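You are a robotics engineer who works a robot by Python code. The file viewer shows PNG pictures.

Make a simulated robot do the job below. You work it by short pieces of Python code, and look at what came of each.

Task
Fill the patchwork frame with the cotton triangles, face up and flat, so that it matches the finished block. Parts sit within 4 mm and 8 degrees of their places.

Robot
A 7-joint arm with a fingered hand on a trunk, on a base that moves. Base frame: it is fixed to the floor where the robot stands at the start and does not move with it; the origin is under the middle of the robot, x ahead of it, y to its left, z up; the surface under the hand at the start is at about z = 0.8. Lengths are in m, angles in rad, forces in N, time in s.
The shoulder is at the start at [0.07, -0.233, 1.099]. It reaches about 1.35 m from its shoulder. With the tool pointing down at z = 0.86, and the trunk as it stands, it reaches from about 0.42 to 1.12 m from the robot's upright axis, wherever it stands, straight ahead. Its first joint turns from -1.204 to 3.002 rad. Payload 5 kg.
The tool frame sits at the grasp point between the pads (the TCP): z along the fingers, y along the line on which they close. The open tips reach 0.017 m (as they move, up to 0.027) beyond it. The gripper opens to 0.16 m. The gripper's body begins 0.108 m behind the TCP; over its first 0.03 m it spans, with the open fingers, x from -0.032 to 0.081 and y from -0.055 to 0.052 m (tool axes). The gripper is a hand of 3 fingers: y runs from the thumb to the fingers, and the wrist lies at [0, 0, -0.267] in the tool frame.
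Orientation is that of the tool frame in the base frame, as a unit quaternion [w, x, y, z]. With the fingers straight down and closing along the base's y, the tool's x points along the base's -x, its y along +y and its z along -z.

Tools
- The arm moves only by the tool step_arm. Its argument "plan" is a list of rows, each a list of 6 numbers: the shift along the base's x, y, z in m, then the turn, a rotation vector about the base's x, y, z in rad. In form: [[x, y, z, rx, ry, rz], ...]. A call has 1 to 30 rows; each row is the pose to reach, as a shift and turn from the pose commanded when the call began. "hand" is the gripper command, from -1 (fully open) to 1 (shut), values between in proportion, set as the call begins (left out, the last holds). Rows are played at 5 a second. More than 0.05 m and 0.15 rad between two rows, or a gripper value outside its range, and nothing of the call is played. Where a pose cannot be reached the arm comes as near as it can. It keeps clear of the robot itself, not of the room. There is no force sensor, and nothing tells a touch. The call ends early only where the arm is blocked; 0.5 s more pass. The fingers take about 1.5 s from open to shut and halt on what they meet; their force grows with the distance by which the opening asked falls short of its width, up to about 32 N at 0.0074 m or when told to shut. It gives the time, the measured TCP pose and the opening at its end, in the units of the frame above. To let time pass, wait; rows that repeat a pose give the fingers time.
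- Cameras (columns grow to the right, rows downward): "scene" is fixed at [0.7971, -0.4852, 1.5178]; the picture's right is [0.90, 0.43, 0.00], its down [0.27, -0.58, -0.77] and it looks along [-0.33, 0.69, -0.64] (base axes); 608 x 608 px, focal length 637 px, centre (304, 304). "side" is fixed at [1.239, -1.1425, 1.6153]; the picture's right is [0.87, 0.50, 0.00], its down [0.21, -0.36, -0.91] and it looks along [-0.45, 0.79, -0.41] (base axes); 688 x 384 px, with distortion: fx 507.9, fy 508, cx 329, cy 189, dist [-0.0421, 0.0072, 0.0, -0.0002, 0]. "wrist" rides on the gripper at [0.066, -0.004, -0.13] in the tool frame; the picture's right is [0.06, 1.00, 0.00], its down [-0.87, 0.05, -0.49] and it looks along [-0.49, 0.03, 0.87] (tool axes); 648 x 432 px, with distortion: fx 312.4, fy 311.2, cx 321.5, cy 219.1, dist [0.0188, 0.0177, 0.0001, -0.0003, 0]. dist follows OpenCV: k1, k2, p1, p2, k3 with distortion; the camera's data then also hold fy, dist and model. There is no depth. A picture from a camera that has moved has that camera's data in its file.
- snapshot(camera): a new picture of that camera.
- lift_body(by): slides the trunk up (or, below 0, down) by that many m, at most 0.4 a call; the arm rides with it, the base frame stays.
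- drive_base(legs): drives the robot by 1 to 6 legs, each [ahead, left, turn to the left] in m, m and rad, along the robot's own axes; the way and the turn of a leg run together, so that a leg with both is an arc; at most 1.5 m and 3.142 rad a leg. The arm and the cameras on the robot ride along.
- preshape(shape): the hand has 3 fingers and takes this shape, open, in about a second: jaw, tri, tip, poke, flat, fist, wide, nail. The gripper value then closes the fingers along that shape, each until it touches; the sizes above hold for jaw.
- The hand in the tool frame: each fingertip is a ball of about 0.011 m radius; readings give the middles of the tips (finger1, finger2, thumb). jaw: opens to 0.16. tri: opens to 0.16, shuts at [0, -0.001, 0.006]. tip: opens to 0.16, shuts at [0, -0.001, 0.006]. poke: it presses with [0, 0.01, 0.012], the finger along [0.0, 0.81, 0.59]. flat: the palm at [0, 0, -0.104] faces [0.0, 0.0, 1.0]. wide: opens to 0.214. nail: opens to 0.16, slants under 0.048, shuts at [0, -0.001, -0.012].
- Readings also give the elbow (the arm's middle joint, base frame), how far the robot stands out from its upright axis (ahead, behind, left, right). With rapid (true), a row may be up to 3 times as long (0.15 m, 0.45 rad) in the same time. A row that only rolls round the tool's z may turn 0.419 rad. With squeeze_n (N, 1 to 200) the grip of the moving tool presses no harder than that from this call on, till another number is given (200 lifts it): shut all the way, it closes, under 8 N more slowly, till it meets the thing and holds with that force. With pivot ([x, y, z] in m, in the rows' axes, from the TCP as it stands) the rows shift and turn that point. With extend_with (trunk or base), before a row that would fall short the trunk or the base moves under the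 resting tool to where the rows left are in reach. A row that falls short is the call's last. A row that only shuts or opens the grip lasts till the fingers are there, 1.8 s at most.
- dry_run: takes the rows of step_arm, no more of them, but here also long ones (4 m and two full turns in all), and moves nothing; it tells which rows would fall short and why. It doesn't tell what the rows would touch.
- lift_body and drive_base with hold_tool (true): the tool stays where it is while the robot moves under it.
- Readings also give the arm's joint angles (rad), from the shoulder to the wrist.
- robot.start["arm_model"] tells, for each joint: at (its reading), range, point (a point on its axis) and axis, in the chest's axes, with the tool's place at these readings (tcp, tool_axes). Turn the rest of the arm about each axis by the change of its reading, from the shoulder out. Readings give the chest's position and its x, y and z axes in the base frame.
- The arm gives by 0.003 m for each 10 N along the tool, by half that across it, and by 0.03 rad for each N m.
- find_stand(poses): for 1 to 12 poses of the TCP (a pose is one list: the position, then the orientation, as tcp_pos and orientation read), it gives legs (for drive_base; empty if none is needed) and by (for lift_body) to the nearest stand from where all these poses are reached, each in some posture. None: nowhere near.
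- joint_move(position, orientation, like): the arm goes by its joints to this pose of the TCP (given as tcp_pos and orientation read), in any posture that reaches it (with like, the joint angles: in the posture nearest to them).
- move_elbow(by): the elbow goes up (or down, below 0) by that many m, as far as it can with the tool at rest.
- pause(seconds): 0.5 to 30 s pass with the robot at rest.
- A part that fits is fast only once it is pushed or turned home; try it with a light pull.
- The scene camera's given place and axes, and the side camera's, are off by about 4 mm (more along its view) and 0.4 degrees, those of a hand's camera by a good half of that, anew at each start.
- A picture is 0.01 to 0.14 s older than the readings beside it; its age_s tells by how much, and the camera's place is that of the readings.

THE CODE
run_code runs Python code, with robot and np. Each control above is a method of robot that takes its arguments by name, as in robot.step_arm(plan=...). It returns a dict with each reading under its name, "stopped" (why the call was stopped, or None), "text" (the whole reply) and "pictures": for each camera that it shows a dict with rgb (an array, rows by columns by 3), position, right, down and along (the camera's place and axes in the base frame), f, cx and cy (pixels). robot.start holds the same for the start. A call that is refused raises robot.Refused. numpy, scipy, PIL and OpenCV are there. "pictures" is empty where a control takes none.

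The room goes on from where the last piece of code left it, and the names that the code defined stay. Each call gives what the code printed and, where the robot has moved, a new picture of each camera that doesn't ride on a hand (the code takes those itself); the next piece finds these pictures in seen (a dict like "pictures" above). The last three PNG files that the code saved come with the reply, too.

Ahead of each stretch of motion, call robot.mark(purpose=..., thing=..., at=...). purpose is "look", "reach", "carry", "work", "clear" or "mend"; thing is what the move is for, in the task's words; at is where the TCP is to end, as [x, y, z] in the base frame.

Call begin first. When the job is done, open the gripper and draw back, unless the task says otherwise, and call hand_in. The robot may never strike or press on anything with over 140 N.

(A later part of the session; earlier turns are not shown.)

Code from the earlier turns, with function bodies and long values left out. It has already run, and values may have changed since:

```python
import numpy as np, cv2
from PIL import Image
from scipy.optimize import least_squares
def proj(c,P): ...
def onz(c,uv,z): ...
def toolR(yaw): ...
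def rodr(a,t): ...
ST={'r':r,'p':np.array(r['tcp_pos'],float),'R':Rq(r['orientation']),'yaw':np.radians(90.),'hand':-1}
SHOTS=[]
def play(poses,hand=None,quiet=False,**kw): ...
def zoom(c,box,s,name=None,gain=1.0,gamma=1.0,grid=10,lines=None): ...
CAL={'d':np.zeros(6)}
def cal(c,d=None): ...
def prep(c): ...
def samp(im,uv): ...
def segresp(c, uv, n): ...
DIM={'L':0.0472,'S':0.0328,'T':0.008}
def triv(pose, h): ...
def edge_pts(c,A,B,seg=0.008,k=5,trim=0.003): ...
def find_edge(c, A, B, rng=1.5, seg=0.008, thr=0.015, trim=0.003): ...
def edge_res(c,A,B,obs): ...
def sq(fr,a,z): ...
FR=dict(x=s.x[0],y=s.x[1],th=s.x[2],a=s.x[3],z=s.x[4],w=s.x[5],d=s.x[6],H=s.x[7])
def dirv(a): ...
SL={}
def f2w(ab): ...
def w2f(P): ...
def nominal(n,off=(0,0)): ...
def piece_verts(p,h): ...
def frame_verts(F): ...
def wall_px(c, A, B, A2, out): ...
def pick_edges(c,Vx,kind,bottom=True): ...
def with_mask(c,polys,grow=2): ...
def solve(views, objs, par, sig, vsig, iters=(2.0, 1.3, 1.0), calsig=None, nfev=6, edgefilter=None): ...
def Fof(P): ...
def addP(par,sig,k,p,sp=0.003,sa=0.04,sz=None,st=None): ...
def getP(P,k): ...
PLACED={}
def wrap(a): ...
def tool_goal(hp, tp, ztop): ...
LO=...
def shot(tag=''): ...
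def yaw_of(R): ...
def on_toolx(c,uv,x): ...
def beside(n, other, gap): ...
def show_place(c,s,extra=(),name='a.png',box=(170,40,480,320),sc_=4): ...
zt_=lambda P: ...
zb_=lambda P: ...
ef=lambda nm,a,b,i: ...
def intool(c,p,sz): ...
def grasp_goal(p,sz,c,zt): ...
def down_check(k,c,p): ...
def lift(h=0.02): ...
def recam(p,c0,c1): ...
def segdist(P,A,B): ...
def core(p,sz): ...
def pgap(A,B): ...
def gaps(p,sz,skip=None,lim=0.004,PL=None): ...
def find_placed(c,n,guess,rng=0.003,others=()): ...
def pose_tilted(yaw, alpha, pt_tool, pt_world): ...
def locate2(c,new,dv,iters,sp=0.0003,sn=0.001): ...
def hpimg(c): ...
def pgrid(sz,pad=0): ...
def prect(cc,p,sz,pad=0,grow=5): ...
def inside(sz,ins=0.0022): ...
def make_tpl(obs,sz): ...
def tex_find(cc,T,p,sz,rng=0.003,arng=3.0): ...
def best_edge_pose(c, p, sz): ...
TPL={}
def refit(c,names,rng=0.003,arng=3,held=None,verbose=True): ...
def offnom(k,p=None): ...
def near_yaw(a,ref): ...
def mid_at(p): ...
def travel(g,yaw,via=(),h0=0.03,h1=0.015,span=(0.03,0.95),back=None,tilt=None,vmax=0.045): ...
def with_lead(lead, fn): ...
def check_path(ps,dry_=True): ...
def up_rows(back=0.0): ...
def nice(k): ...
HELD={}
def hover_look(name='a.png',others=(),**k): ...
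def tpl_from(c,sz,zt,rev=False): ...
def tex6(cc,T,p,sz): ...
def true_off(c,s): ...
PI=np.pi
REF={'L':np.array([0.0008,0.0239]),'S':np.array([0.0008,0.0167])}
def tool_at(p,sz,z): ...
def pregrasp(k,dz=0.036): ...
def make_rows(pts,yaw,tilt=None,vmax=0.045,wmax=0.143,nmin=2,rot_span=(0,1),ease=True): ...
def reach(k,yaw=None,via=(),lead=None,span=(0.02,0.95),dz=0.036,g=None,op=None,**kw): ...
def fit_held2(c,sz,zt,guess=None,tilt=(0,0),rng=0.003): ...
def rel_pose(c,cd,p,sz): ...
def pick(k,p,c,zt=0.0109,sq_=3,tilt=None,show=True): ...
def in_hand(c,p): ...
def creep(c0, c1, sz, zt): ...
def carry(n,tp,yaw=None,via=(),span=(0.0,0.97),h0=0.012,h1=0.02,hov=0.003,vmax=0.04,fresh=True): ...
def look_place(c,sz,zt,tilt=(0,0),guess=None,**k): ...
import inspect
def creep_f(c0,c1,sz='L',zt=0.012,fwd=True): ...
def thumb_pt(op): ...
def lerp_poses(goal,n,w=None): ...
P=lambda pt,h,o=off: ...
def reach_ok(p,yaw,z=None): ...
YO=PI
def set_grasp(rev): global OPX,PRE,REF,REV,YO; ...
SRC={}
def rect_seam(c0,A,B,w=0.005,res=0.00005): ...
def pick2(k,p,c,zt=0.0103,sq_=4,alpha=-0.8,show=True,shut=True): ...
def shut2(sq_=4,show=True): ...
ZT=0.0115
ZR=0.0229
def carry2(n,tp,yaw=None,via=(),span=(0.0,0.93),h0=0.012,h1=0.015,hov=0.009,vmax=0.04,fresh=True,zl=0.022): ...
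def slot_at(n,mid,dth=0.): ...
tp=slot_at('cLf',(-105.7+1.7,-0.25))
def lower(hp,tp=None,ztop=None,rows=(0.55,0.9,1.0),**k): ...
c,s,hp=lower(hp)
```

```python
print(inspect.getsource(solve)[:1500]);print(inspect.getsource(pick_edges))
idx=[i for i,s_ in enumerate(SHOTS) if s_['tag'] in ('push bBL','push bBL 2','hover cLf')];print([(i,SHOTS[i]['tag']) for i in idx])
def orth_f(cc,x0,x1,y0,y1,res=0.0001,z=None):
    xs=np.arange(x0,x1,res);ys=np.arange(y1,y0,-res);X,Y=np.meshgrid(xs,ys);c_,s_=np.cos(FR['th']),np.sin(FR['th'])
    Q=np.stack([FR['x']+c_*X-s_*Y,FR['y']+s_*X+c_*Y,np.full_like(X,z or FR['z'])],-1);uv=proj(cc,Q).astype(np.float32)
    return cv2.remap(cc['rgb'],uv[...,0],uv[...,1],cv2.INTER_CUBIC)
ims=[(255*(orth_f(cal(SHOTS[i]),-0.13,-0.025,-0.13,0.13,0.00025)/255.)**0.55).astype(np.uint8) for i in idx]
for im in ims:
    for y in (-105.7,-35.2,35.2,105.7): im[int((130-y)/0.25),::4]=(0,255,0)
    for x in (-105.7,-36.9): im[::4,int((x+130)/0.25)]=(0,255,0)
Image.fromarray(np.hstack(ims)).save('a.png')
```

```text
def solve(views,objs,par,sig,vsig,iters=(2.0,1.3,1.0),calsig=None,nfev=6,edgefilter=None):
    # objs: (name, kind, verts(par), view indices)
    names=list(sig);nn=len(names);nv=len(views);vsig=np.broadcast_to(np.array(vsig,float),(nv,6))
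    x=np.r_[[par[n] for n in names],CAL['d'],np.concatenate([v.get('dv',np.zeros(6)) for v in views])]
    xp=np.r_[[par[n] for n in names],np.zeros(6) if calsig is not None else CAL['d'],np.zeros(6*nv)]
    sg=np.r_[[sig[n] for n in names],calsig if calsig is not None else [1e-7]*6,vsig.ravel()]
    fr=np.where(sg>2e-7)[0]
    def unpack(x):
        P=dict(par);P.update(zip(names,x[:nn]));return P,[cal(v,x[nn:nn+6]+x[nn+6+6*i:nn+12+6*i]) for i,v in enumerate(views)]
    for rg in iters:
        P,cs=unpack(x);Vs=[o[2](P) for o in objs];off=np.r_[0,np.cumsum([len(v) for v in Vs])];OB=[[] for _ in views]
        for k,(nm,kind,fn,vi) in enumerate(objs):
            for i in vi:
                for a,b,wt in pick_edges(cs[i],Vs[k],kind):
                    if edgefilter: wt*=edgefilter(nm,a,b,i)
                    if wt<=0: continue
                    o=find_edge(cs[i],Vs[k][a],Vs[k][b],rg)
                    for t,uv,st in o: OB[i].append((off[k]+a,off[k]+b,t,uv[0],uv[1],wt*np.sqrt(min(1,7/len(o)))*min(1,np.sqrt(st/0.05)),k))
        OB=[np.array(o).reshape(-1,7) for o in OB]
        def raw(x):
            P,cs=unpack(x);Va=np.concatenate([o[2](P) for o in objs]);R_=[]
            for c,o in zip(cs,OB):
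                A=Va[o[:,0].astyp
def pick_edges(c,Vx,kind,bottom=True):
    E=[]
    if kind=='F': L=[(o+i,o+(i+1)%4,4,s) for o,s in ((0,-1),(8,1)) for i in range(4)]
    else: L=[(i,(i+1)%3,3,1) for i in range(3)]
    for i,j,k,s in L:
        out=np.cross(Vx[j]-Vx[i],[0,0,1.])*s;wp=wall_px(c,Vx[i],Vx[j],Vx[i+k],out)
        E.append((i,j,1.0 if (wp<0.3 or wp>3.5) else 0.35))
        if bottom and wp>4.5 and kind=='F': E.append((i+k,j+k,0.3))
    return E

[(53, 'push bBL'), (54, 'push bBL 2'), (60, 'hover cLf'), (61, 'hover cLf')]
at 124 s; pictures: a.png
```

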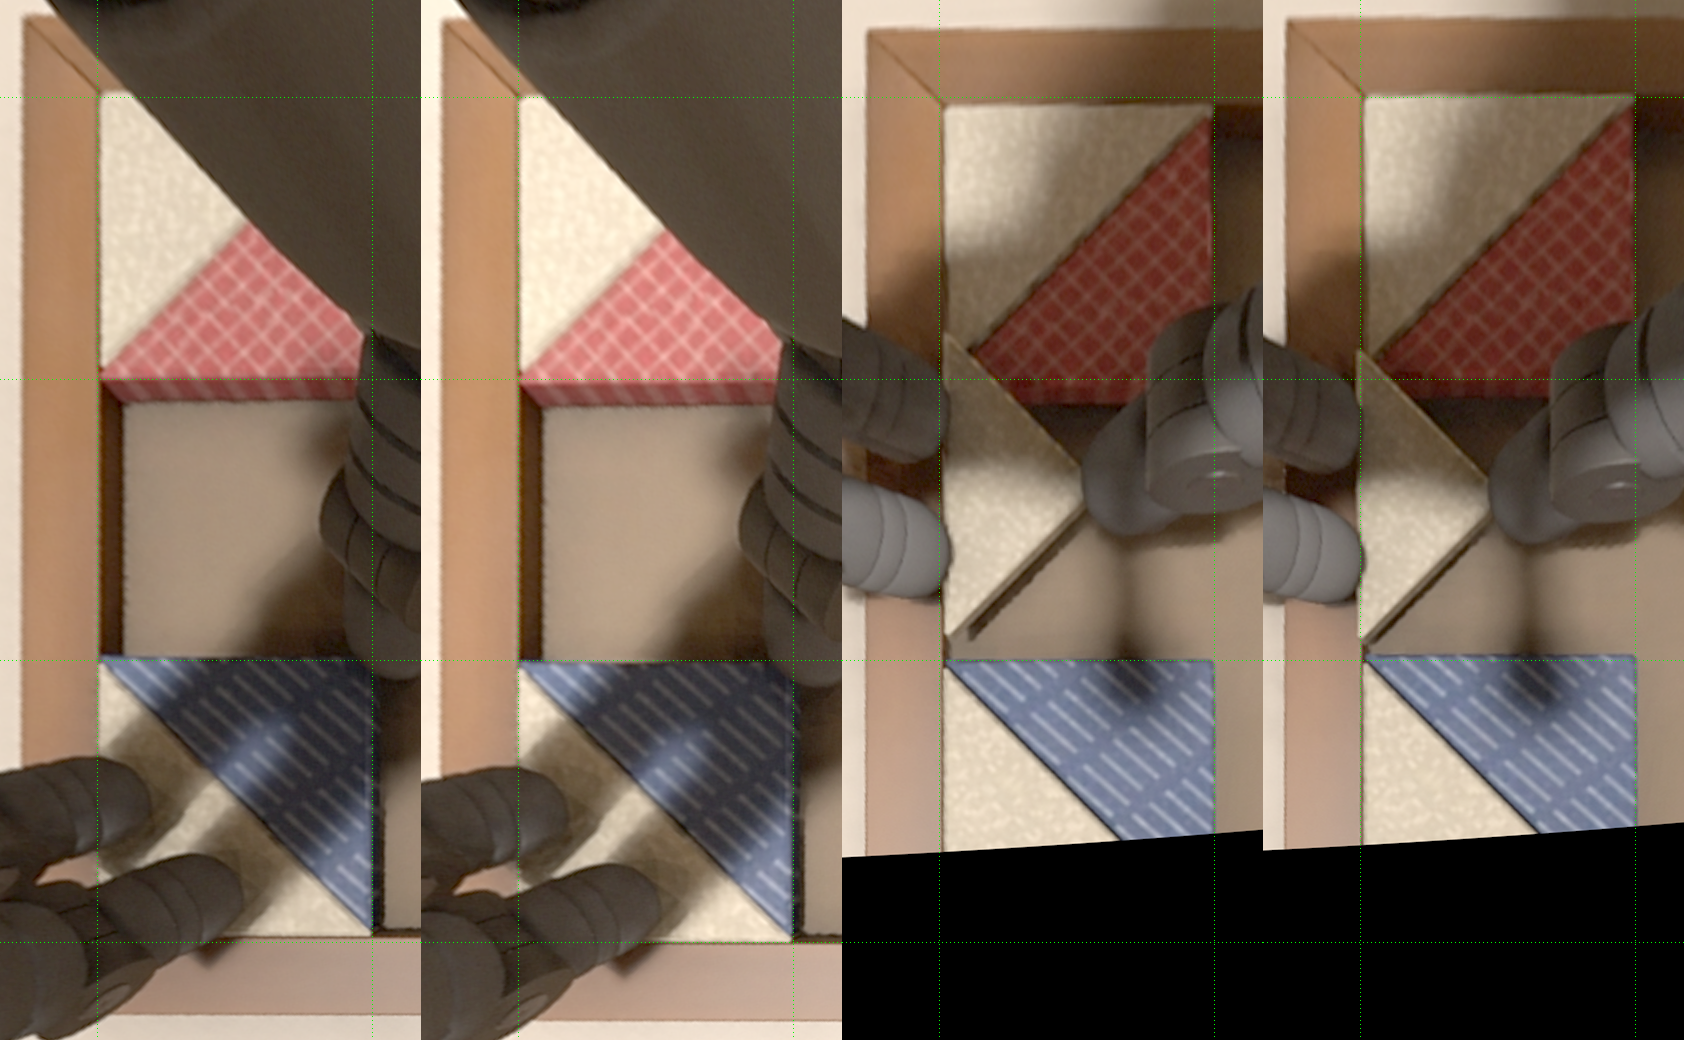

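```python
def model_edges(cc,skip=()):
    E=[(Vf[a],Vf[b],w) for Vf in [frame_verts(FR)] for a,b,w in pick_edges(cc,Vf,'F')]
    for k,p in PLACED.items():
        if k in skip: continue
        Vp=piece_verts(p,DIM[SL[k]['sz']]);E+=[(Vp[a],Vp[b],w) for a,b,w in pick_edges(cc,Vp,'P')]
    return E
def coarse(cm,skip=(),rng=0.003):
    cc=cal(cm);E=model_edges(cc,skip);Ps=[];W=[]
    for A,B,wt in E:
        P_,uv,_=edge_pts(cc,A,B);ok=(samp(cc['mask'],uv).max(-1)<0.01)&(uv[...,0].min(-1)>8)&(uv[...,0].max(-1)<640)&(uv[...,1].min(-1)>8)&(uv[...,1].max(-1)<424);Ps.append(P_[ok]);W+=[wt]*int(ok.sum())
    P_=np.concatenate(Ps);W=np.array(W);g=np.arange(-rng,rng+1e-9,0.0005);DX=np.stack(np.meshgrid(g,g,np.arange(-0.0025,0.0026,0.00083)),-1).reshape(-1,3);sc=[]
    for i in range(0,len(DX),100):
        uv=proj(cc,P_[None]-DX[i:i+100,None,None,:]);d_=uv[:,:,-1]-uv[:,:,0];d_/=np.linalg.norm(d_,axis=-1)[...,None]+1e-9
        s_,ok=segresp(cc,uv,np.stack([d_[...,1],-d_[...,0]],-1));sc.append((np.where(ok,np.sqrt(s_+0.002),0.17)*W).sum(1))
    sc=np.concatenate(sc)*(1-0.01*(DX**2).sum(1)/0.002**2);R=np.array([cm['right'],cm['down'],cm['along']],float);return np.r_[R@DX[sc.argmax()],0,0,0]
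DIM0=dict(DIM)
views=[]
for i in (54,60,61):
    c_=SHOTS[i];polys=[]
    if i>=60: h0,_=fit_held2(c_,'S',ZT);polys=[piece_verts(h0,DIM['S'])]
    cm=with_mask(c_,polys);cm['dv']=coarse(cm);print(np.round(cm['dv'][:3]*1e3,1));views.append(cm)
par={'HL':0.0487};sig={'HL':0.001};objs=[('F','F',lambda P:frame_verts(FR),[0,1,2])]
for k,p_ in PLACED.items():
    addP(par,sig,k,p_,0.001,0.02);objs.append((k,'P',(lambda k:lambda P:piece_verts(getP(P,k),P['HL']))(k),[0,1,2]))
sb=solve(views,objs,par,sig,[0.001]*3+[0.002]*3,iters=(2.5,2,1.3,1.0,1.0))
print(sb['rms'],sb['P']['HL'],sb['sd']['HL'],np.round(sb['dv']*1e3,1))
for k in PLACED: print(k,np.round(w2f(triv(getP(sb['P'],k),sb['P']['HL'])[0])*1e3,1).tolist())
ims=[]
for cc in sb['cs']:
    im=(255*(orth_f(cc,-0.115,-0.028,-0.112,0.112,0.00016)/255.)**0.55).astype(np.uint8)
    for k in PLACED:
        q=w2f(triv(getP(sb['P'],k),sb['P']['HL'])[0]);q=np.c_[(q[:,0]+0.115),(0.112-q[:,1])]/0.00016
        for a in range(3):
            for t in np.linspace(0,1,40): x_=q[a]+(q[(a+1)%3]-q[a])*t;im[int(round(x_[1])),int(round(x_[0]))]=(0,255,0)
    ims.append(im)
Image.fromarray(np.hstack(ims)).save('a.png')
```

```text
[-0. -0.  0.]
[ 0.7  0.4 -2.6]
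[ 0.8 -1.  -1.5]
0.4164530419341837 0.049260017269458695 5.600004077236697e-05 [[-1.  -0.1  0.1  0.9  3.9 -0.5]
 [ 0.4 -0.2 -2.  -3.6  0.9  0.2]
 [ 0.5 -1.6 -1.3 -2.8  0.2 -0.8]]
cTL [[-105.2, 105.3], [-104.6, 35.6], [-35.6, 105.9]]
rTL [[-36.9, 34.3], [-37.6, 104.0], [-106.6, 33.5]]
cBL [[-105.0, -106.6], [-35.4, -106.3], [-105.3, -36.9]]
bBL [[-36.9, -35.1], [-106.6, -35.2], [-36.8, -104.8]]
at 124 s; pictures: a.png
```

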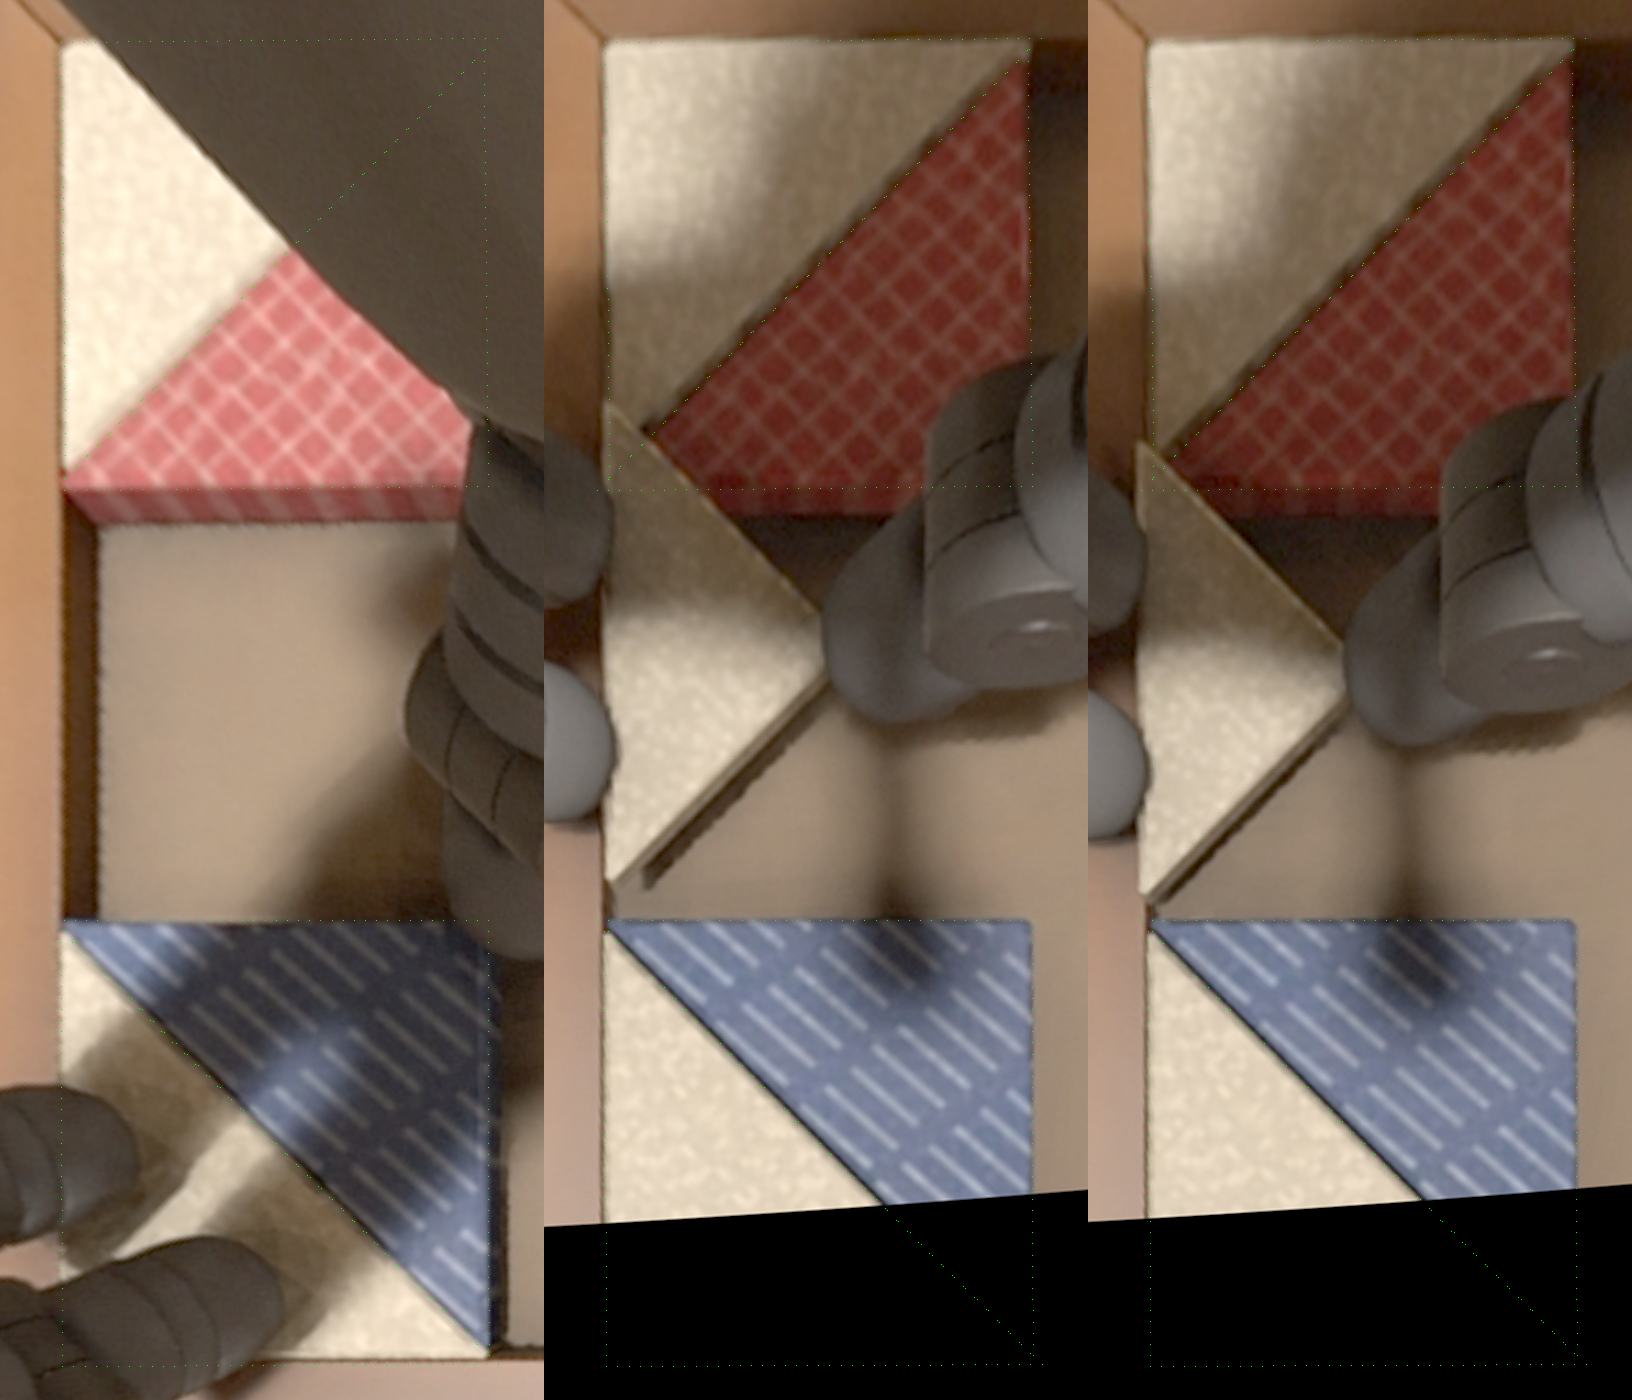

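```python
DIM['L']=0.0484;DIM['S']=0.034
ZB=0.0008   # the camera stands this much higher than its data say, near the frame
def visfrac(cc,p,sz):
    I,m=prect(cc,p,sz);M=inside(sz);return float((m&M).sum()/M.sum())
def survey(c,held=None,free=(),rng=0.0025,arng=2.4,verbose=True,update=True,skip=()):
    cm=with_mask(c,[piece_verts(held[0],DIM[held[1]])] if held else []);cm.pop('dv',None);hpimg(cm)
    R=np.array([c['right'],c['down'],c['along']],float)
    pri=0.4*(c['tcp_r']-c['tcp'])*0.8+0.3*(c['cmd']-c['tcp'])*[0.3,0.3,1]+[0,0,ZB]
    dv=coarse(cm,skip=tuple(free)+tuple(skip));cc=cal(cm,CAL['d']+dv);Q={};NC={};VF={}
    for k,p in PLACED.items():
        if k in skip: continue
        sz=SL[k]['sz'];VF[k]=visfrac(cc,p,sz)
        if VF[k]>0.25:
            q,n=tex_find(cc,TPL[k],p,sz,rng if k in free else 0.002,arng if k in free else 1.8)
            NC[k]=float(n)
            if n>0.3: Q[k]=q
    LM=[]
    for k,q in Q.items():
        if k in free: continue
        h=DIM[SL[k]['sz']];W=np.array([[.6,.2,.2],[.2,.6,.2],[.2,.2,.6]])
        LM.append((proj(cc,W@triv(q,h)[0]),W@triv(PLACED[k],h)[0],min(1,VF[k]*1.3)*min(1,NC[k]/0.6)))
    Vf=frame_verts(FR);x=dv.copy()
    for rg in (2.0,1.3,1.0):
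        c2=cal(cm,CAL['d']+x);E=[(Vf[a],Vf[b],w,find_edge(c2,Vf[a],Vf[b],rg)) for a,b,w in pick_edges(c2,Vf,'F')];E=[e for e in E if e[3]]
        def f(x):
            c3=cal(cm,CAL['d']+x)
            r_=[e[2]*np.sqrt(min(1,7/len(e[3])))*edge_res(c3,e[0],e[1],e[3])/0.35 for e in E]+[(w*(proj(c3,X)-uv)/0.6).ravel() for uv,X,w in LM]
            return np.concatenate(r_)
        def g(x):
            r_=f(x);r_=np.sign(r_)*np.sqrt(2*np.log1p(r_**2/2));return np.r_[r_,(R.T@x[:3]-pri)/[0.0009,0.0009,0.0006],x[3:]/0.002]
        x=least_squares(g,x,x_scale=1e-3).x
    c2=cal(cm,CAL['d']+x);now={}
    for k,q in Q.items():
        h=DIM[SL[k]['sz']];Vn=np.array([onz(c2,u_,FR['z']) for u_ in proj(cc,triv(q,h)[0])]);m=(Vn[1]+Vn[2])/2;e=Vn[1]-Vn[2];th=q[2]+wrap(np.arctan2(e[1],e[0])-PI/2-q[2])
        ct=Vn.mean(0);now[k]=np.r_[ct[:2]-dirv(th)[:2]*h/3,th,FR['z'],0,0]
    txt=[]
    for k in PLACED:
        if k not in now:
            if k in free: txt.append('%s NOT FOUND vis %.2f ncc %.2f'%(k,VF.get(k,0),NC.get(k,0)))
            continue
        h=DIM[SL[k]['sz']];dd=(w2f(triv(now[k],h)[0].mean(0))-w2f(triv(PLACED[k],h)[0].mean(0)))*1e3;da=np.degrees(wrap(now[k][2]-PLACED[k][2]))
        if k in free or np.linalg.norm(dd)>0.45 or abs(da)>0.6: txt.append('%s%s moved(%.1f,%.1f,%.1f°) v%.2f n%.2f'%('*'*(k in free),k,dd[0],dd[1],da,VF[k],NC[k]))
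        if update:
            w=1 if k in free else 0.4*min(1,VF[k]*1.3)*min(1,NC[k]/0.6);PLACED[k]=PLACED[k]+w*np.r_[now[k][:2]-PLACED[k][:2],wrap(now[k][2]-PLACED[k][2]),0,0,0]
    s=dict(cs=[c2],dv=[x],now=now,NC=NC,VF=VF,rms=float(np.sqrt(np.mean(f(x)**2))))
    s['loc']={k:(now[k] if k in now and VF[k]>0.4 and NC[k]>0.4 else PLACED[k]) for k in PLACED}
    s['P']={k+'.'+n:s['loc'][k][j] for k in PLACED for j,n in enumerate(['x','y','th','z','a','b'])}
    if verbose:
        print('view',np.round(R.T@x[:3]*1e3,1),np.round(x[3:]*1e3,1),'rms %.2f'%s['rms'],'seen',len(now),'|','; '.join(txt))
        for k in free:
            if k in now: print('  ',k,'off nominal',offnom(k),'%.1f°'%np.degrees(wrap(PLACED[k][2]-nominal(k)[2])),gaps(PLACED[k],SL[k]['sz'],k))
    return s
def held_pose(c):
    sz=HELD['sz'];m=c['tcp']+c['Rt']@np.r_[REF[sz],HELD.get('ztu',ZT)];p=np.array([m[0],m[1],yaw_of(c['Rt'])+YO,m[2],0,0]);cc=cal(prep(c))
    if 'T' not in HELD: HELD['T']=make_tpl([(cal(prep(HELD['pre'])),HELD['p'])],sz)
    q,n=tex_find(cc,HELD['T'],p,sz,0.004,4);return q,float(n)
def hover_look(name='a.png',c=None,free=(),**k):
    c=c or shot('hover '+HELD['n']);sz=HELD['sz'];h0,n=held_pose(c);he,_=fit_held2(c,sz,HELD.get('ztu',ZT))
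    s=survey(c,(h0,sz),free=free,**k);hp=recam(h0,cal(c),s['cs'][0]);tp=HELD['tp'];d=hp-tp;t=in_hand(c,h0)
    print('held ncc %.2f'%n,'in tool',np.round(t[:2]*1e3,1),'edge-tex',np.round((in_hand(c,he)-t)[:2]*1e3,1),'gaps',gaps(hp,sz,PL=s['loc']),'| off target (frame x,y)',np.round((w2f(hp[:2])-w2f(tp[:2]))*1e3,2),'%.2f°'%np.degrees(wrap(d[2])),'top over rim %.1f'%((hp[3]-FR['z'])*1e3),'cmd z %.4f'%ST['p'][2])
    HELD.update(c=c,s=s,hp=hp)
    if name: show_place(c,s,[(hp,sz)],name,box=(150,20,500,340),sc_=3)
    return c,s,hp
for rep in range(2):
    s=survey(SHOTS[54],free=('rTL','bBL') if rep==0 else ())
    for i in (60,61): c,s,hp=hover_look(c=SHOTS[i])
for k in PLACED: print(k,np.round(w2f(triv(PLACED[k],DIM['L'])[0])*1e3,1).tolist(),gaps(PLACED[k],'L',k))
print(s['NC'],s['VF'])
```

```text
Traceback (most recent call last):
  File "code92", line 65, in <module>
    s=survey(SHOTS[54],free=('rTL','bBL') if rep==0 else ())
  File "code92", line 34, in survey
    h=DIM[SL[k]['sz']];Vn=np.array([onz(c2,u_,FR['z']) for u_ in proj(cc,triv(q,h)[0])]);m=(Vn[1]+Vn[2])/2;e=Vn[1]-Vn[2];th=q[2]+wrap(np.arctan2(e[1],e[0])-PI/2-q[2])
                                                                                                                                                 ~^^^
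IndexError: index 1 is out of bounds for axis 0 with size 1
at 124 s; pictures: none, as the robot has not moved
```

```python
def patch(f_,*pairs):
    n=f_.__name__;src=SRC.get(n) or inspect.getsource(f_)
    for a,b in pairs:
        assert a in src,a
        src=src.replace(a,b)
    SRC[n]=src;exec(src,globals())
patch(survey,("for u_ in proj(cc,triv(q,h)[0])]);","for u_ in proj(cc,triv(q,h)[0])]).reshape(3,3);"))
for rep in range(2):
    s=survey(SHOTS[54],free=('rTL','bBL') if rep==0 else ())
    for i in (60,61): c,s,hp=hover_look(c=SHOTS[i])
for k in PLACED: print(k,np.round(w2f(triv(PLACED[k],DIM['L'])[0])*1e3,1).tolist(),gaps(PLACED[k],'L',k))
print(s['NC'],s['VF'])
```

```text
view [ 0.   0.2 -0.2] [ 0.2  0.7 -0.9] rms 0.35 seen 4 | cTL moved(-0.6,0.4,-0.4°) v0.54 n0.63; *rTL moved(-0.3,0.9,0.2°) v0.34 n0.80; *bBL moved(-0.2,-0.3,0.0°) v1.00 n0.79
   rTL off nominal [-2.6  1.1] 0.8° {'rimLf': 0.61, 'rimT': 1.48, 'cTL': -0.75}
   bBL off nominal [-1.8 -0.7] -0.2° {'rimLf': 1.23, 'rimB': 2.19, 'cBL': 0.29}
view [-0.8 -0.4  1.7] [-2.5  0.3 -0.5] rms 1.25 seen 4 | rTL moved(1.0,-0.2,-0.1°) v0.70 n0.77; cBL moved(0.7,-0.0,0.2°) v0.41 n0.67; bBL moved(1.4,0.5,0.3°) v0.89 n0.88
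held ncc 0.69 in tool [ 0.3 15.4] edge-tex [-0.1 -0.4] gaps {'rimLf': 3.04, 'rTL': 3.42, 'bBL': 2.46} | off target (frame x,y) [ 1.63 -0.12] 0.49° top over rim 20.4 cmd z 0.8358
view [-1.3 -1.2  0.2] [-2.1  0.2 -0.6] rms 0.93 seen 4 | rTL moved(0.6,-0.1,-0.0°) v0.74 n0.77; cBL moved(0.5,-0.0,0.1°) v0.40 n0.66; bBL moved(0.9,0.3,0.2°) v0.88 n0.87
held ncc 0.66 in tool [ 0.3 15.4] edge-tex [-0.2 -0.4] gaps {'rimLf': 0.0, 'rTL': 3.73, 'bBL': 2.87} | off target (frame x,y) [-1.46 -0.2 ] 0.41° top over rim 11.6 cmd z 0.8358
view [ 0.4  0.1 -0. ] [-0.   1.6 -1.2] rms 0.59 seen 4 | cTL moved(-0.7,0.4,-0.2°) v0.55 n0.62; rTL moved(-0.6,0.2,0.0°) v0.34 n0.79; bBL moved(-0.7,-0.2,-0.2°) v1.00 n0.77
view [-0.9 -0.4  1.6] [-2.6  0.1 -0.4] rms 0.77 seen 4 | rTL moved(0.5,-0.1,-0.0°) v0.70 n0.77; bBL moved(0.8,0.3,0.2°) v0.89 n0.88
held ncc 0.69 in tool [ 0.3 15.4] edge-tex [-0.1 -0.4] gaps {'rimLf': 3.02, 'rTL': 3.37, 'bBL': 2.46} | off target (frame x,y) [ 1.6 -0.1] 0.48° top over rim 20.4 cmd z 0.8358
view [-1.3 -1.2  0.2] [-2.2  0.1 -0.5] rms 0.64 seen 4 | bBL moved(0.5,0.2,0.1°) v0.88 n0.87
held ncc 0.66 in tool [ 0.3 15.4] edge-tex [-0.2 -0.4] gaps {'rimLf': -0.0, 'rTL': 3.73, 'bBL': 2.86} | off target (frame x,y) [-1.47 -0.18] 0.40° top over rim 11.6 cmd z 0.8358
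cTL [[-105.5, 105.9], [-105.6, 37.4], [-37.0, 105.7]] {'rimLf': 0.07, 'rimT': -0.17, 'rTL': -0.17}
rTL [[-37.0, 36.8], [-37.8, 105.2], [-105.4, 35.9]] {'rimLf': 1.4, 'rimT': 1.61, 'cTL': -0.17}
cBL [[-104.9, -105.5], [-36.5, -105.4], [-104.9, -37.0]] {'rimLf': 0.75, 'rimB': 0.22, 'bBL': 1.2}
bBL [[-36.1, -35.7], [-104.5, -35.7], [-36.0, -104.1]] {'rimLf': 2.27, 'rimB': 2.71, 'cBL': 1.2}
{'cTL': 0.4694063067436218, 'rTL': 0.7746211886405945, 'cBL': 0.6565930247306824, 'bBL': 0.868066668510437} {'cTL': 0.9998285322359396, 'rTL': 0.7384259259259259, 'cBL': 0.3904320987654321, 'bBL': 0.8818587105624143}
at 124 s; pictures: a.png
```

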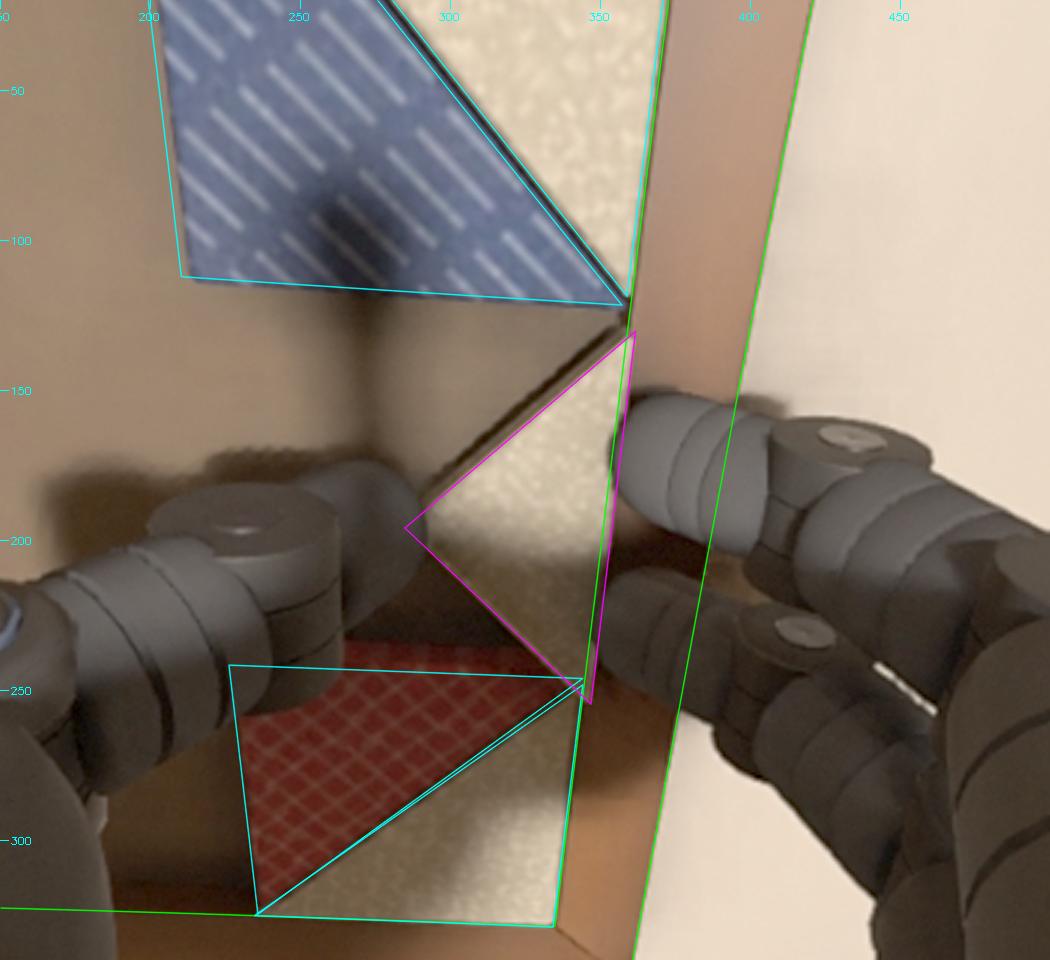

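```python
print([(i,s_['tag']) for i,s_ in enumerate(SHOTS) if i>=50])
VI=[29,33,44,51,52,53,54,60,61]
present=lambda i:[k for k in PLACED if not((k=='rTL' and i<33) or (k=='cBL' and i<44) or (k=='bBL' and i<51))]
keepP={k:v.copy() for k,v in PLACED.items()}
VW=[];OBS=[]
for j,i in enumerate(VI):
    c_=SHOTS[i];polys=[]
    if i>=60: polys=[piece_verts(held_pose(c_)[0],DIM['S'])]
    if i==29:
        m=c_['tcp']+c_['Rt']@np.array([0.0008,-0.0185,0.012]);polys=[piece_verts(np.array([m[0],m[1],yaw_of(c_['Rt']),m[2],0,0]),0.052)]
    cm=with_mask(c_,polys);hpimg(cm);cm['dv']=coarse(cm,skip=[k for k in PLACED if k not in present(i)]);cc=cal(cm,CAL['d']+cm['dv']);VW.append(cm)
    for k in present(i):
        vf=visfrac(cc,PLACED[k],'L')
        if vf>0.3:
            q,n=tex_find(cc,TPL[k],PLACED[k],'L',0.0025,2.4)
            if n>0.4:
                I,m=prect(cc,q,'L');X,Y=pgrid('L');M=m&inside('L');loc=np.array([X[M].mean(),Y[M].mean(),0])
                key=k+('' if k!='bBL' else {51:'a',52:'a',53:'b'}.get(i,''))
                OBS.append((j,key,loc,proj(cc,q[[0,1,3]]+rodr([0,0,1.],q[2])@loc),q[2],vf,n))
print([(VI[o[0]],o[1],round(o[5],2),round(float(o[6]),2)) for o in OBS])
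keys=sorted(set(o[1] for o in OBS));TH={k:np.mean([o[4] for o in OBS if o[1]==k]) for k in keys}
FK=['x','y','th','a','w','z']
def unp(x):
    F=dict(FR);F.update(zip(FK,x[:6]));return F,x[6],dict(zip(keys,x[7:7+2*len(keys)].reshape(-1,2))),x[7+2*len(keys):].reshape(-1,6)
x0=np.r_[[FR[k] for k in FK],FR['z']+0.001,np.concatenate([PLACED[k[:3]][:2] for k in keys]),np.concatenate([v['dv'] for v in VW])];x=x0.copy()
def covered(Pw,i):
    q=w2f(Pw);return any(np.abs(q-w2f(triv(PLACED[k],DIM['L'])[0]).mean(0)).max()<0.05 for k in present(i) if k[0]=='c')
for rg in (2.0,1.3,1.0):
    F,zp,XY,DV=unp(x);Vf=frame_verts(F);EE=[]
    for j,v in enumerate(VW):
        cc=cal(v,CAL['d']+DV[j])
        for a,b,w in pick_edges(cc,Vf,'F'):
            if a>=12 or 4<=a<8: continue
            o=find_edge(cc,Vf[a],Vf[b],rg)
            if a<4: o=[e for e in o if not covered(Vf[a]+(Vf[b]-Vf[a])*e[0],VI[j])]
            if o: EE.append((j,a,b,w,o))
    def f(x):
        F,zp,XY,DV=unp(x);Vf=frame_verts(F);cs=[cal(v,CAL['d']+DV[j]) for j,v in enumerate(VW)]
        r_=[w*np.sqrt(min(1,7/len(o)))*edge_res(cs[j],Vf[a],Vf[b],o)/0.3 for j,a,b,w,o in EE]
        r_+=[(proj(cs[j],np.r_[XY[k],zp]+rodr([0,0,1.],TH[k])@loc)-uv)/0.2 for j,k,loc,uv,_,vf,n in OBS]
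        r_=np.concatenate(r_);r_=np.sign(r_)*np.sqrt(2*np.log1p(r_**2/2));return np.r_[r_,(DV/[.0008,.0008,.0008,.002,.002,.002]).ravel()]
    so=least_squares(f,x,x_scale=1e-3,max_nfev=12);x=so.x
F,zp,XY,DV=unp(x);sd=np.sqrt(np.diag(np.linalg.inv(so.jac.T@so.jac)))
print({k:round(float(F[k]),5) for k in FK},'piece top %.5f'%zp,'proud %.2f'%((zp-F['z'])*1e3),np.round(sd[:7]*1e3,2));print(np.round(DV*1e3,1))
n0=sum(len(e[4]) for e in EE);print(np.round(so.fun[n0:n0+2*len(OBS)].reshape(-1,2)*0.2,2).tolist(),np.sqrt(np.mean(so.fun[:n0]**2)))
```

```text
[(50, 'lost blue'), (51, 'now'), (52, 'prepush bBL'), (53, 'push bBL'), (54, 'push bBL 2'), (55, 'pre cS3'), (56, 'near cS3'), (57, 'down cS3'), (58, 'shut cS3'), (59, 'lift'), (60, 'hover cLf'), (61, 'hover cLf')]
[(29, 'cTL', 0.45, 0.5), (33, 'cTL', 0.62, 0.69), (33, 'rTL', 0.94, 0.76), (44, 'cBL', 0.98, 0.73), (52, 'cTL', 0.68, 0.67), (52, 'rTL', 0.44, 0.82), (52, 'cBL', 0.42, 0.51), (52, 'bBLa', 1.0, 0.73), (53, 'cTL', 0.59, 0.69), (53, 'rTL', 0.37, 0.8), (53, 'bBLb', 1.0, 0.74), (54, 'cTL', 0.55, 0.62), (54, 'rTL', 0.34, 0.79), (54, 'cBL', 0.49, 0.46), (54, 'bBL', 0.99, 0.77), (60, 'cTL', 0.99, 0.44), (60, 'rTL', 0.69, 0.77), (60, 'cBL', 0.4, 0.67), (60, 'bBL', 0.89, 0.88), (61, 'cTL', 1.0, 0.47), (61, 'rTL', 0.74, 0.77), (61, 'cBL', 0.39, 0.66), (61, 'bBL', 0.88, 0.87)]
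{'x': 0.69913, 'y': -0.00019, 'th': -0.56834, 'a': 0.10512, 'w': 0.01956, 'z': 0.81248} piece top 0.81392 proud 1.44 [0.32 0.3  0.77 0.29 0.07 0.54 0.53]
[[-1.3 -0.1  0.7 -0.9  0.   0.5]
 [ 0.7  0.5  0.1 -1.2  0.5  2.3]
 [-0.9 -0.2 -1.3  0.5 -0.1 -1.1]
 [-0.3  0.1  0.4  0.1 -0.1  0.9]
 [-0.1  0.2 -0.5  0.2  0.9  1. ]
 [ 0.6 -0.4  0.4  0.6  1.  -0.3]
 [-0.6  0.2  1.   0.7  0.7 -0.4]
 [ 0.   0.5 -0.8 -1.1  1.4  0.7]
 [ 0.1 -0.9 -0.2 -0.1  0.9  0.1]]
[[-0.55, 0.24], [0.16, 0.02], [-0.05, -0.01], [0.01, -0.17], [-0.09, -0.07], [0.02, -0.12], [-0.17, 0.08], [0.0, 0.0], [-0.04, 0.02], [0.02, -0.08], [0.0, 0.0], [0.02, -0.0], [0.02, -0.05], [-0.1, 0.16], [-0.55, -0.1], [0.01, 0.17], [-0.0, 0.11], [0.05, -0.08], [-0.01, 0.02], [0.02, 0.15], [0.01, 0.07], [0.02, -0.07], [0.08, 0.0]] 0.26546487460398377
at 124 s; pictures: none, as the robot has not moved
```

```python
FR_old=dict(FR);FR.update({k:float(F[k]) for k in FK});FR['dz']=float(zp-F['z']);FR['z']=float(zp);FR['d']=0.0072;FR['H']=0.012
def frame_verts(F):
    fr=[F['x'],F['y'],F['th']];z=F['z']-FR['dz']
    return np.r_[sq(fr,F['a'],z),sq(fr,F['a'],z-F['d']),sq(fr,F['a']+F['w'],z),sq(fr,F['a']+F['w'],z-F['H'])]
CS=[cal(v,CAL['d']+DV[j]) for j,v in enumerate(VW)]
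use={'cTL':[29,33,52,53,54,60,61],'rTL':[33,52,53,54,60,61],'cBL':[44,52,53,54,60,61],'bBL':[54,60,61]}
ks=list(use);y=np.r_[0.0482,np.concatenate([np.r_[XY[k],TH[k]] for k in ks])]
mk=lambda y,j:np.r_[y[1+3*j:4+3*j],FR['z'],0,0]
for rg in (2.5,1.5,1.0):
    EE=[]
    for j,k in enumerate(ks):
        Vp=piece_verts(mk(y,j),y[0])
        for i in use[k]:
            cc=CS[VI.index(i)]
            for a,b,w in pick_edges(cc,Vp,'P'):
                seam=(a==1) and not(k=='cBL' and i==44) and not(k=='cTL' and i==29)
                if seam: continue
                if k[0]=='c' and a!=1 and wall_px(cc,Vp[a],Vp[b],Vp[a+3],np.cross(Vp[b]-Vp[a],[0,0,1.]))>0.3: w=0.3
                o=find_edge(cc,Vp[a],Vp[b],rg)
                if o: EE.append((j,i,a,b,w,o))
    def f(y): return np.concatenate([w*np.sqrt(min(1,7/len(o)))*edge_res(CS[VI.index(i)],*triv(mk(y,j),y[0])[0][[a,b]],o) for j,i,a,b,w,o in EE])
    y=least_squares(f,y,x_scale=np.r_[1e-3,[1e-3,1e-3,.02]*4],loss='soft_l1',f_scale=0.3).x
print('H',y[0],np.sqrt(np.mean(f(y)**2)))
for j,i,a,b,w,o in EE: print(ks[j],i,a,w,len(o),'%.2f'%np.mean(edge_res(CS[VI.index(i)],*triv(mk(y,j),y[0])[0][[a,b]],o)),end=' | ')
print()
for j,k in enumerate(ks): print(k,np.round(w2f(triv(mk(y,j),y[0])[0])*1e3,1).tolist())
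ims=[]
for i in (33,44,54,61):
    cc=CS[VI.index(i)];im=(255*(orth_f(cc,-0.112,-0.030,-0.112,0.112,0.00018)/255.)**0.55).astype(np.uint8)
    for j,k in enumerate(ks):
        q=w2f(triv(mk(y,j),y[0])[0]);q=np.c_[(q[:,0]+0.112),(0.112-q[:,1])]/0.00018
        for a in range(3):
            for t in np.linspace(0,1,40): x_=q[a]+(q[(a+1)%3]-q[a])*t;im[int(round(x_[1])),int(round(x_[0]))]=(0,255,0)
    ims.append(im)
Image.fromarray(np.hstack(ims)).save('a.png')
```

```text
H 0.04792731046325696 0.32477287727629367
cTL 29 2 1.0 8 -0.05 | cTL 33 0 1.0 2 -0.00 | cTL 33 2 1.0 4 -0.63 | cTL 52 0 1.0 8 0.12 | cTL 52 2 1.0 2 -0.00 | cTL 53 0 1.0 8 0.17 | cTL 53 2 1.0 1 0.00 | cTL 54 0 1.0 8 0.17 | cTL 54 2 1.0 1 -0.04 | cTL 60 0 1.0 6 -0.19 | cTL 60 2 1.0 8 0.39 | cTL 61 0 1.0 7 -0.18 | cTL 61 2 1.0 8 0.40 | rTL 33 2 1.0 5 -0.18 | rTL 60 0 1.0 3 0.08 | rTL 60 2 1.0 1 0.43 | rTL 61 0 1.0 4 -0.07 | rTL 61 2 1.0 3 0.94 | cBL 44 0 0.3 8 -0.51 | cBL 44 1 1.0 7 -0.03 | cBL 44 2 1.0 8 0.44 | cBL 52 0 1.0 5 0.09 | cBL 52 2 1.0 1 0.20 | cBL 53 0 1.0 4 0.02 | cBL 53 2 1.0 2 0.24 | cBL 54 0 1.0 4 -0.04 | cBL 54 2 1.0 2 0.23 | cBL 60 2 1.0 5 -0.17 | cBL 61 2 1.0 5 -0.27 | bBL 54 2 1.0 7 -0.41 | bBL 60 0 1.0 8 0.03 | bBL 60 2 1.0 5 0.13 | bBL 61 0 1.0 8 -0.02 | bBL 61 2 1.0 5 0.15 | 
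cTL [[-104.5, 103.7], [-103.5, 35.9], [-36.7, 104.7]]
rTL [[-37.3, 35.5], [-38.2, 103.3], [-105.1, 34.6]]
cBL [[-104.2, -104.5], [-36.4, -104.4], [-104.3, -36.7]]
bBL [[-36.9, -34.7], [-104.7, -35.0], [-36.6, -102.4]]
at 124 s; pictures: a.png
```

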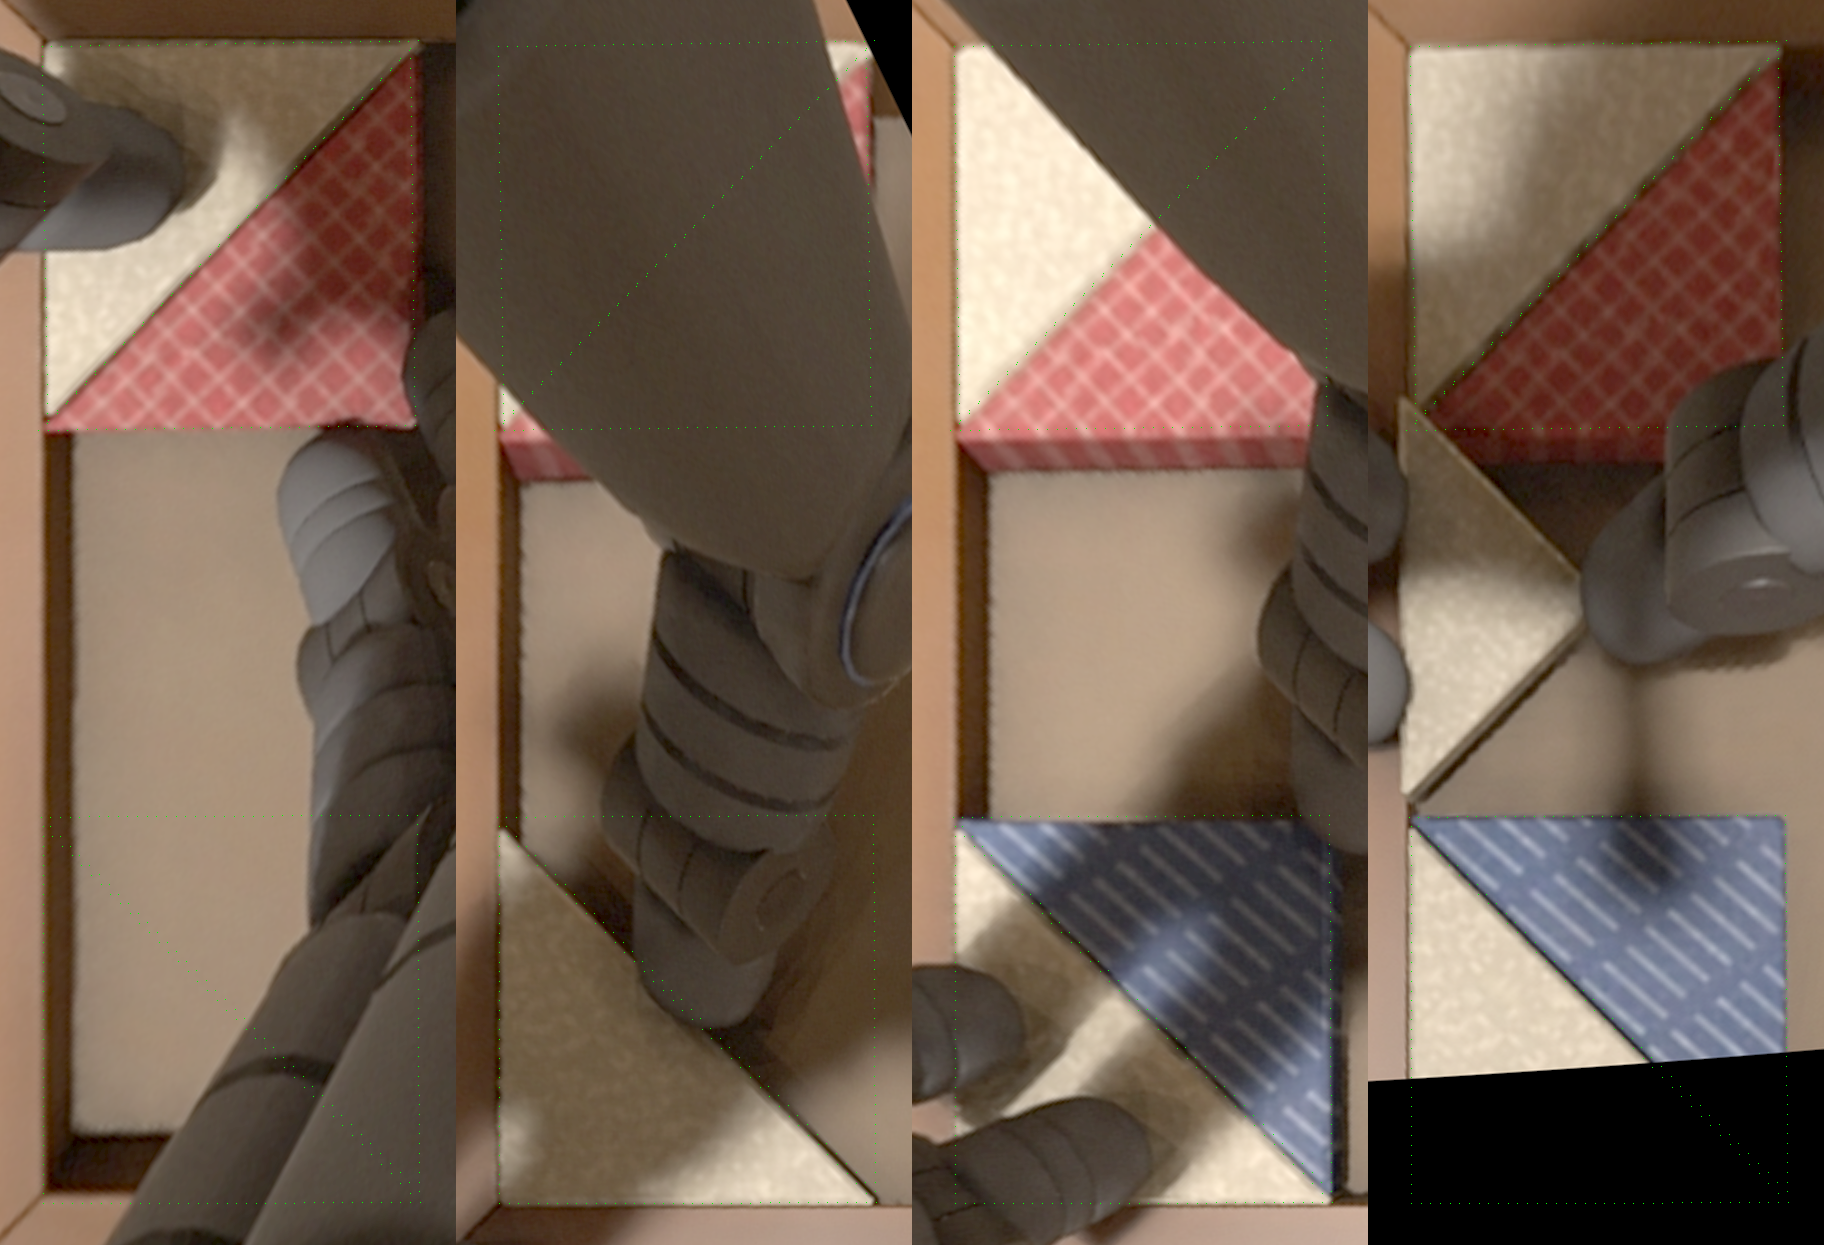

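```python
DIM['L']=0.0484;DIM['S']=0.034;BV=0.00085
mk=lambda y,j,dz=-BV:np.r_[y[1+3*j:4+3*j],FR['z']+dz,0,0]
y[0]=DIM['L'];y[4:6]+=(-dirv(FR['th']+PI/2)*0.0005)[:2]
for rg in (2.5,1.5,1.0):
    EE=[]
    for j,k in enumerate(ks):
        Vp=piece_verts(mk(y,j),y[0])
        for i in use[k]:
            cc=CS[VI.index(i)]
            for a,b,w in pick_edges(cc,Vp,'P'):
                if (a==1) and not(k=='cBL' and i==44) and not(k=='cTL' and i==29): continue
                o=find_edge(cc,Vp[a],Vp[b],rg)
                if o: EE.append((j,i,a,b,w,o))
    def f(z): y_=np.r_[DIM['L'],z];return np.concatenate([w*np.sqrt(min(1,7/len(o)))*edge_res(CS[VI.index(i)],*triv(mk(y_,j),y_[0])[0][[a,b]],o) for j,i,a,b,w,o in EE])
    y[1:]=least_squares(f,y[1:],x_scale=[1e-3,1e-3,.02]*4,loss='soft_l1',f_scale=0.3).x
for j,i,a,b,w,o in EE: print(ks[j],i,a,len(o),'%.2f'%np.mean(edge_res(CS[VI.index(i)],*triv(mk(y,j),y[0])[0][[a,b]],o)),end=' | ')
print()
for j,k in enumerate(ks):
    PLACED[k]=mk(y,j,0);TPL[k]=make_tpl([(CS[VI.index(i)],PLACED[k]) for i in use[k] if i!=29],'L')
for k in ks: print(k,np.round(w2f(triv(PLACED[k],DIM['L'])[0])*1e3,1).tolist(),gaps(PLACED[k],'L',k))
ZB=0.0
def tpl_pre(): q=HELD['p'].copy();q[[0,1,3]]+=triv(q,1)[1]*BV;return make_tpl([(cal(prep(HELD['pre'])),q)],HELD['sz'])
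patch(held_pose,("make_tpl([(cal(prep(HELD['pre'])),HELD['p'])],sz)","tpl_pre()"))
patch(hover_look,("fit_held2(c,sz,HELD.get('ztu',ZT))","fit_held2(c,sz,HELD.get('ztu',ZT)+BV)"))
HELD.pop('T',None);ZT=0.0108
HELD['tp']=slot_at('cLf',(-FR['a']*1e3+1.6,-0.3))
c,s,hp=hover_look(c=SHOTS[61])
```

```text
cTL 29 2 6 0.79 | cTL 33 0 2 0.24 | cTL 33 2 8 -0.17 | cTL 52 0 8 -0.07 | cTL 52 2 2 -0.29 | cTL 53 0 8 -0.06 | cTL 53 2 1 -0.33 | cTL 54 0 8 -0.07 | cTL 54 2 1 -0.34 | cTL 60 0 5 -0.03 | cTL 60 2 8 -0.06 | cTL 61 0 7 0.28 | cTL 61 2 8 -0.10 | rTL 33 0 1 -0.99 | rTL 33 2 4 0.95 | rTL 52 2 6 -0.03 | rTL 53 2 6 -0.06 | rTL 54 2 6 -0.10 | rTL 60 0 3 0.19 | rTL 60 2 1 -0.15 | rTL 61 0 3 -0.12 | rTL 61 2 2 -0.10 | cBL 44 0 8 -0.04 | cBL 44 1 7 0.28 | cBL 44 2 8 0.16 | cBL 52 0 5 0.10 | cBL 52 2 1 -0.30 | cBL 53 0 4 0.08 | cBL 53 2 2 -0.30 | cBL 54 0 4 0.03 | cBL 54 2 2 -0.31 | cBL 60 2 5 0.13 | cBL 61 2 5 0.07 | bBL 54 0 2 1.17 | bBL 54 2 7 0.30 | bBL 60 0 8 -0.00 | bBL 60 2 5 -0.07 | bBL 61 0 8 -0.07 | bBL 61 2 5 -0.14 | 
cTL [[-104.6, 104.6], [-104.4, 36.1], [-36.1, 104.8]] {'rimLf': 0.56, 'rimT': 0.34, 'rTL': 0.18}
rTL [[-37.1, 34.3], [-37.9, 102.8], [-105.5, 33.5]] {'rimLf': 0.73, 'rimT': 3.5, 'cTL': 0.18}
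cBL [[-104.5, -104.6], [-36.1, -104.6], [-104.6, -36.2]] {'rimLf': 0.53, 'rimB': 0.49, 'bBL': 0.65}
bBL [[-36.7, -34.6], [-105.1, -34.7], [-36.6, -103.1]] {'rimLf': 1.12, 'rimB': 3.17, 'cBL': 0.65}
view [-0.6 -0.8 -0.3] [-0.4  0.6  0.2] rms 0.46 seen 4 | 
held ncc 0.65 in tool [ 0.2 15.4] edge-tex [-0.2 -0.4] gaps {'rimLf': 0.03, 'rTL': 0.72, 'bBL': 1.81} | off target (frame x,y) [-1.36  0.16] 0.37° top over rim 10.5 cmd z 0.8358
at 124 s; pictures: a.png
```

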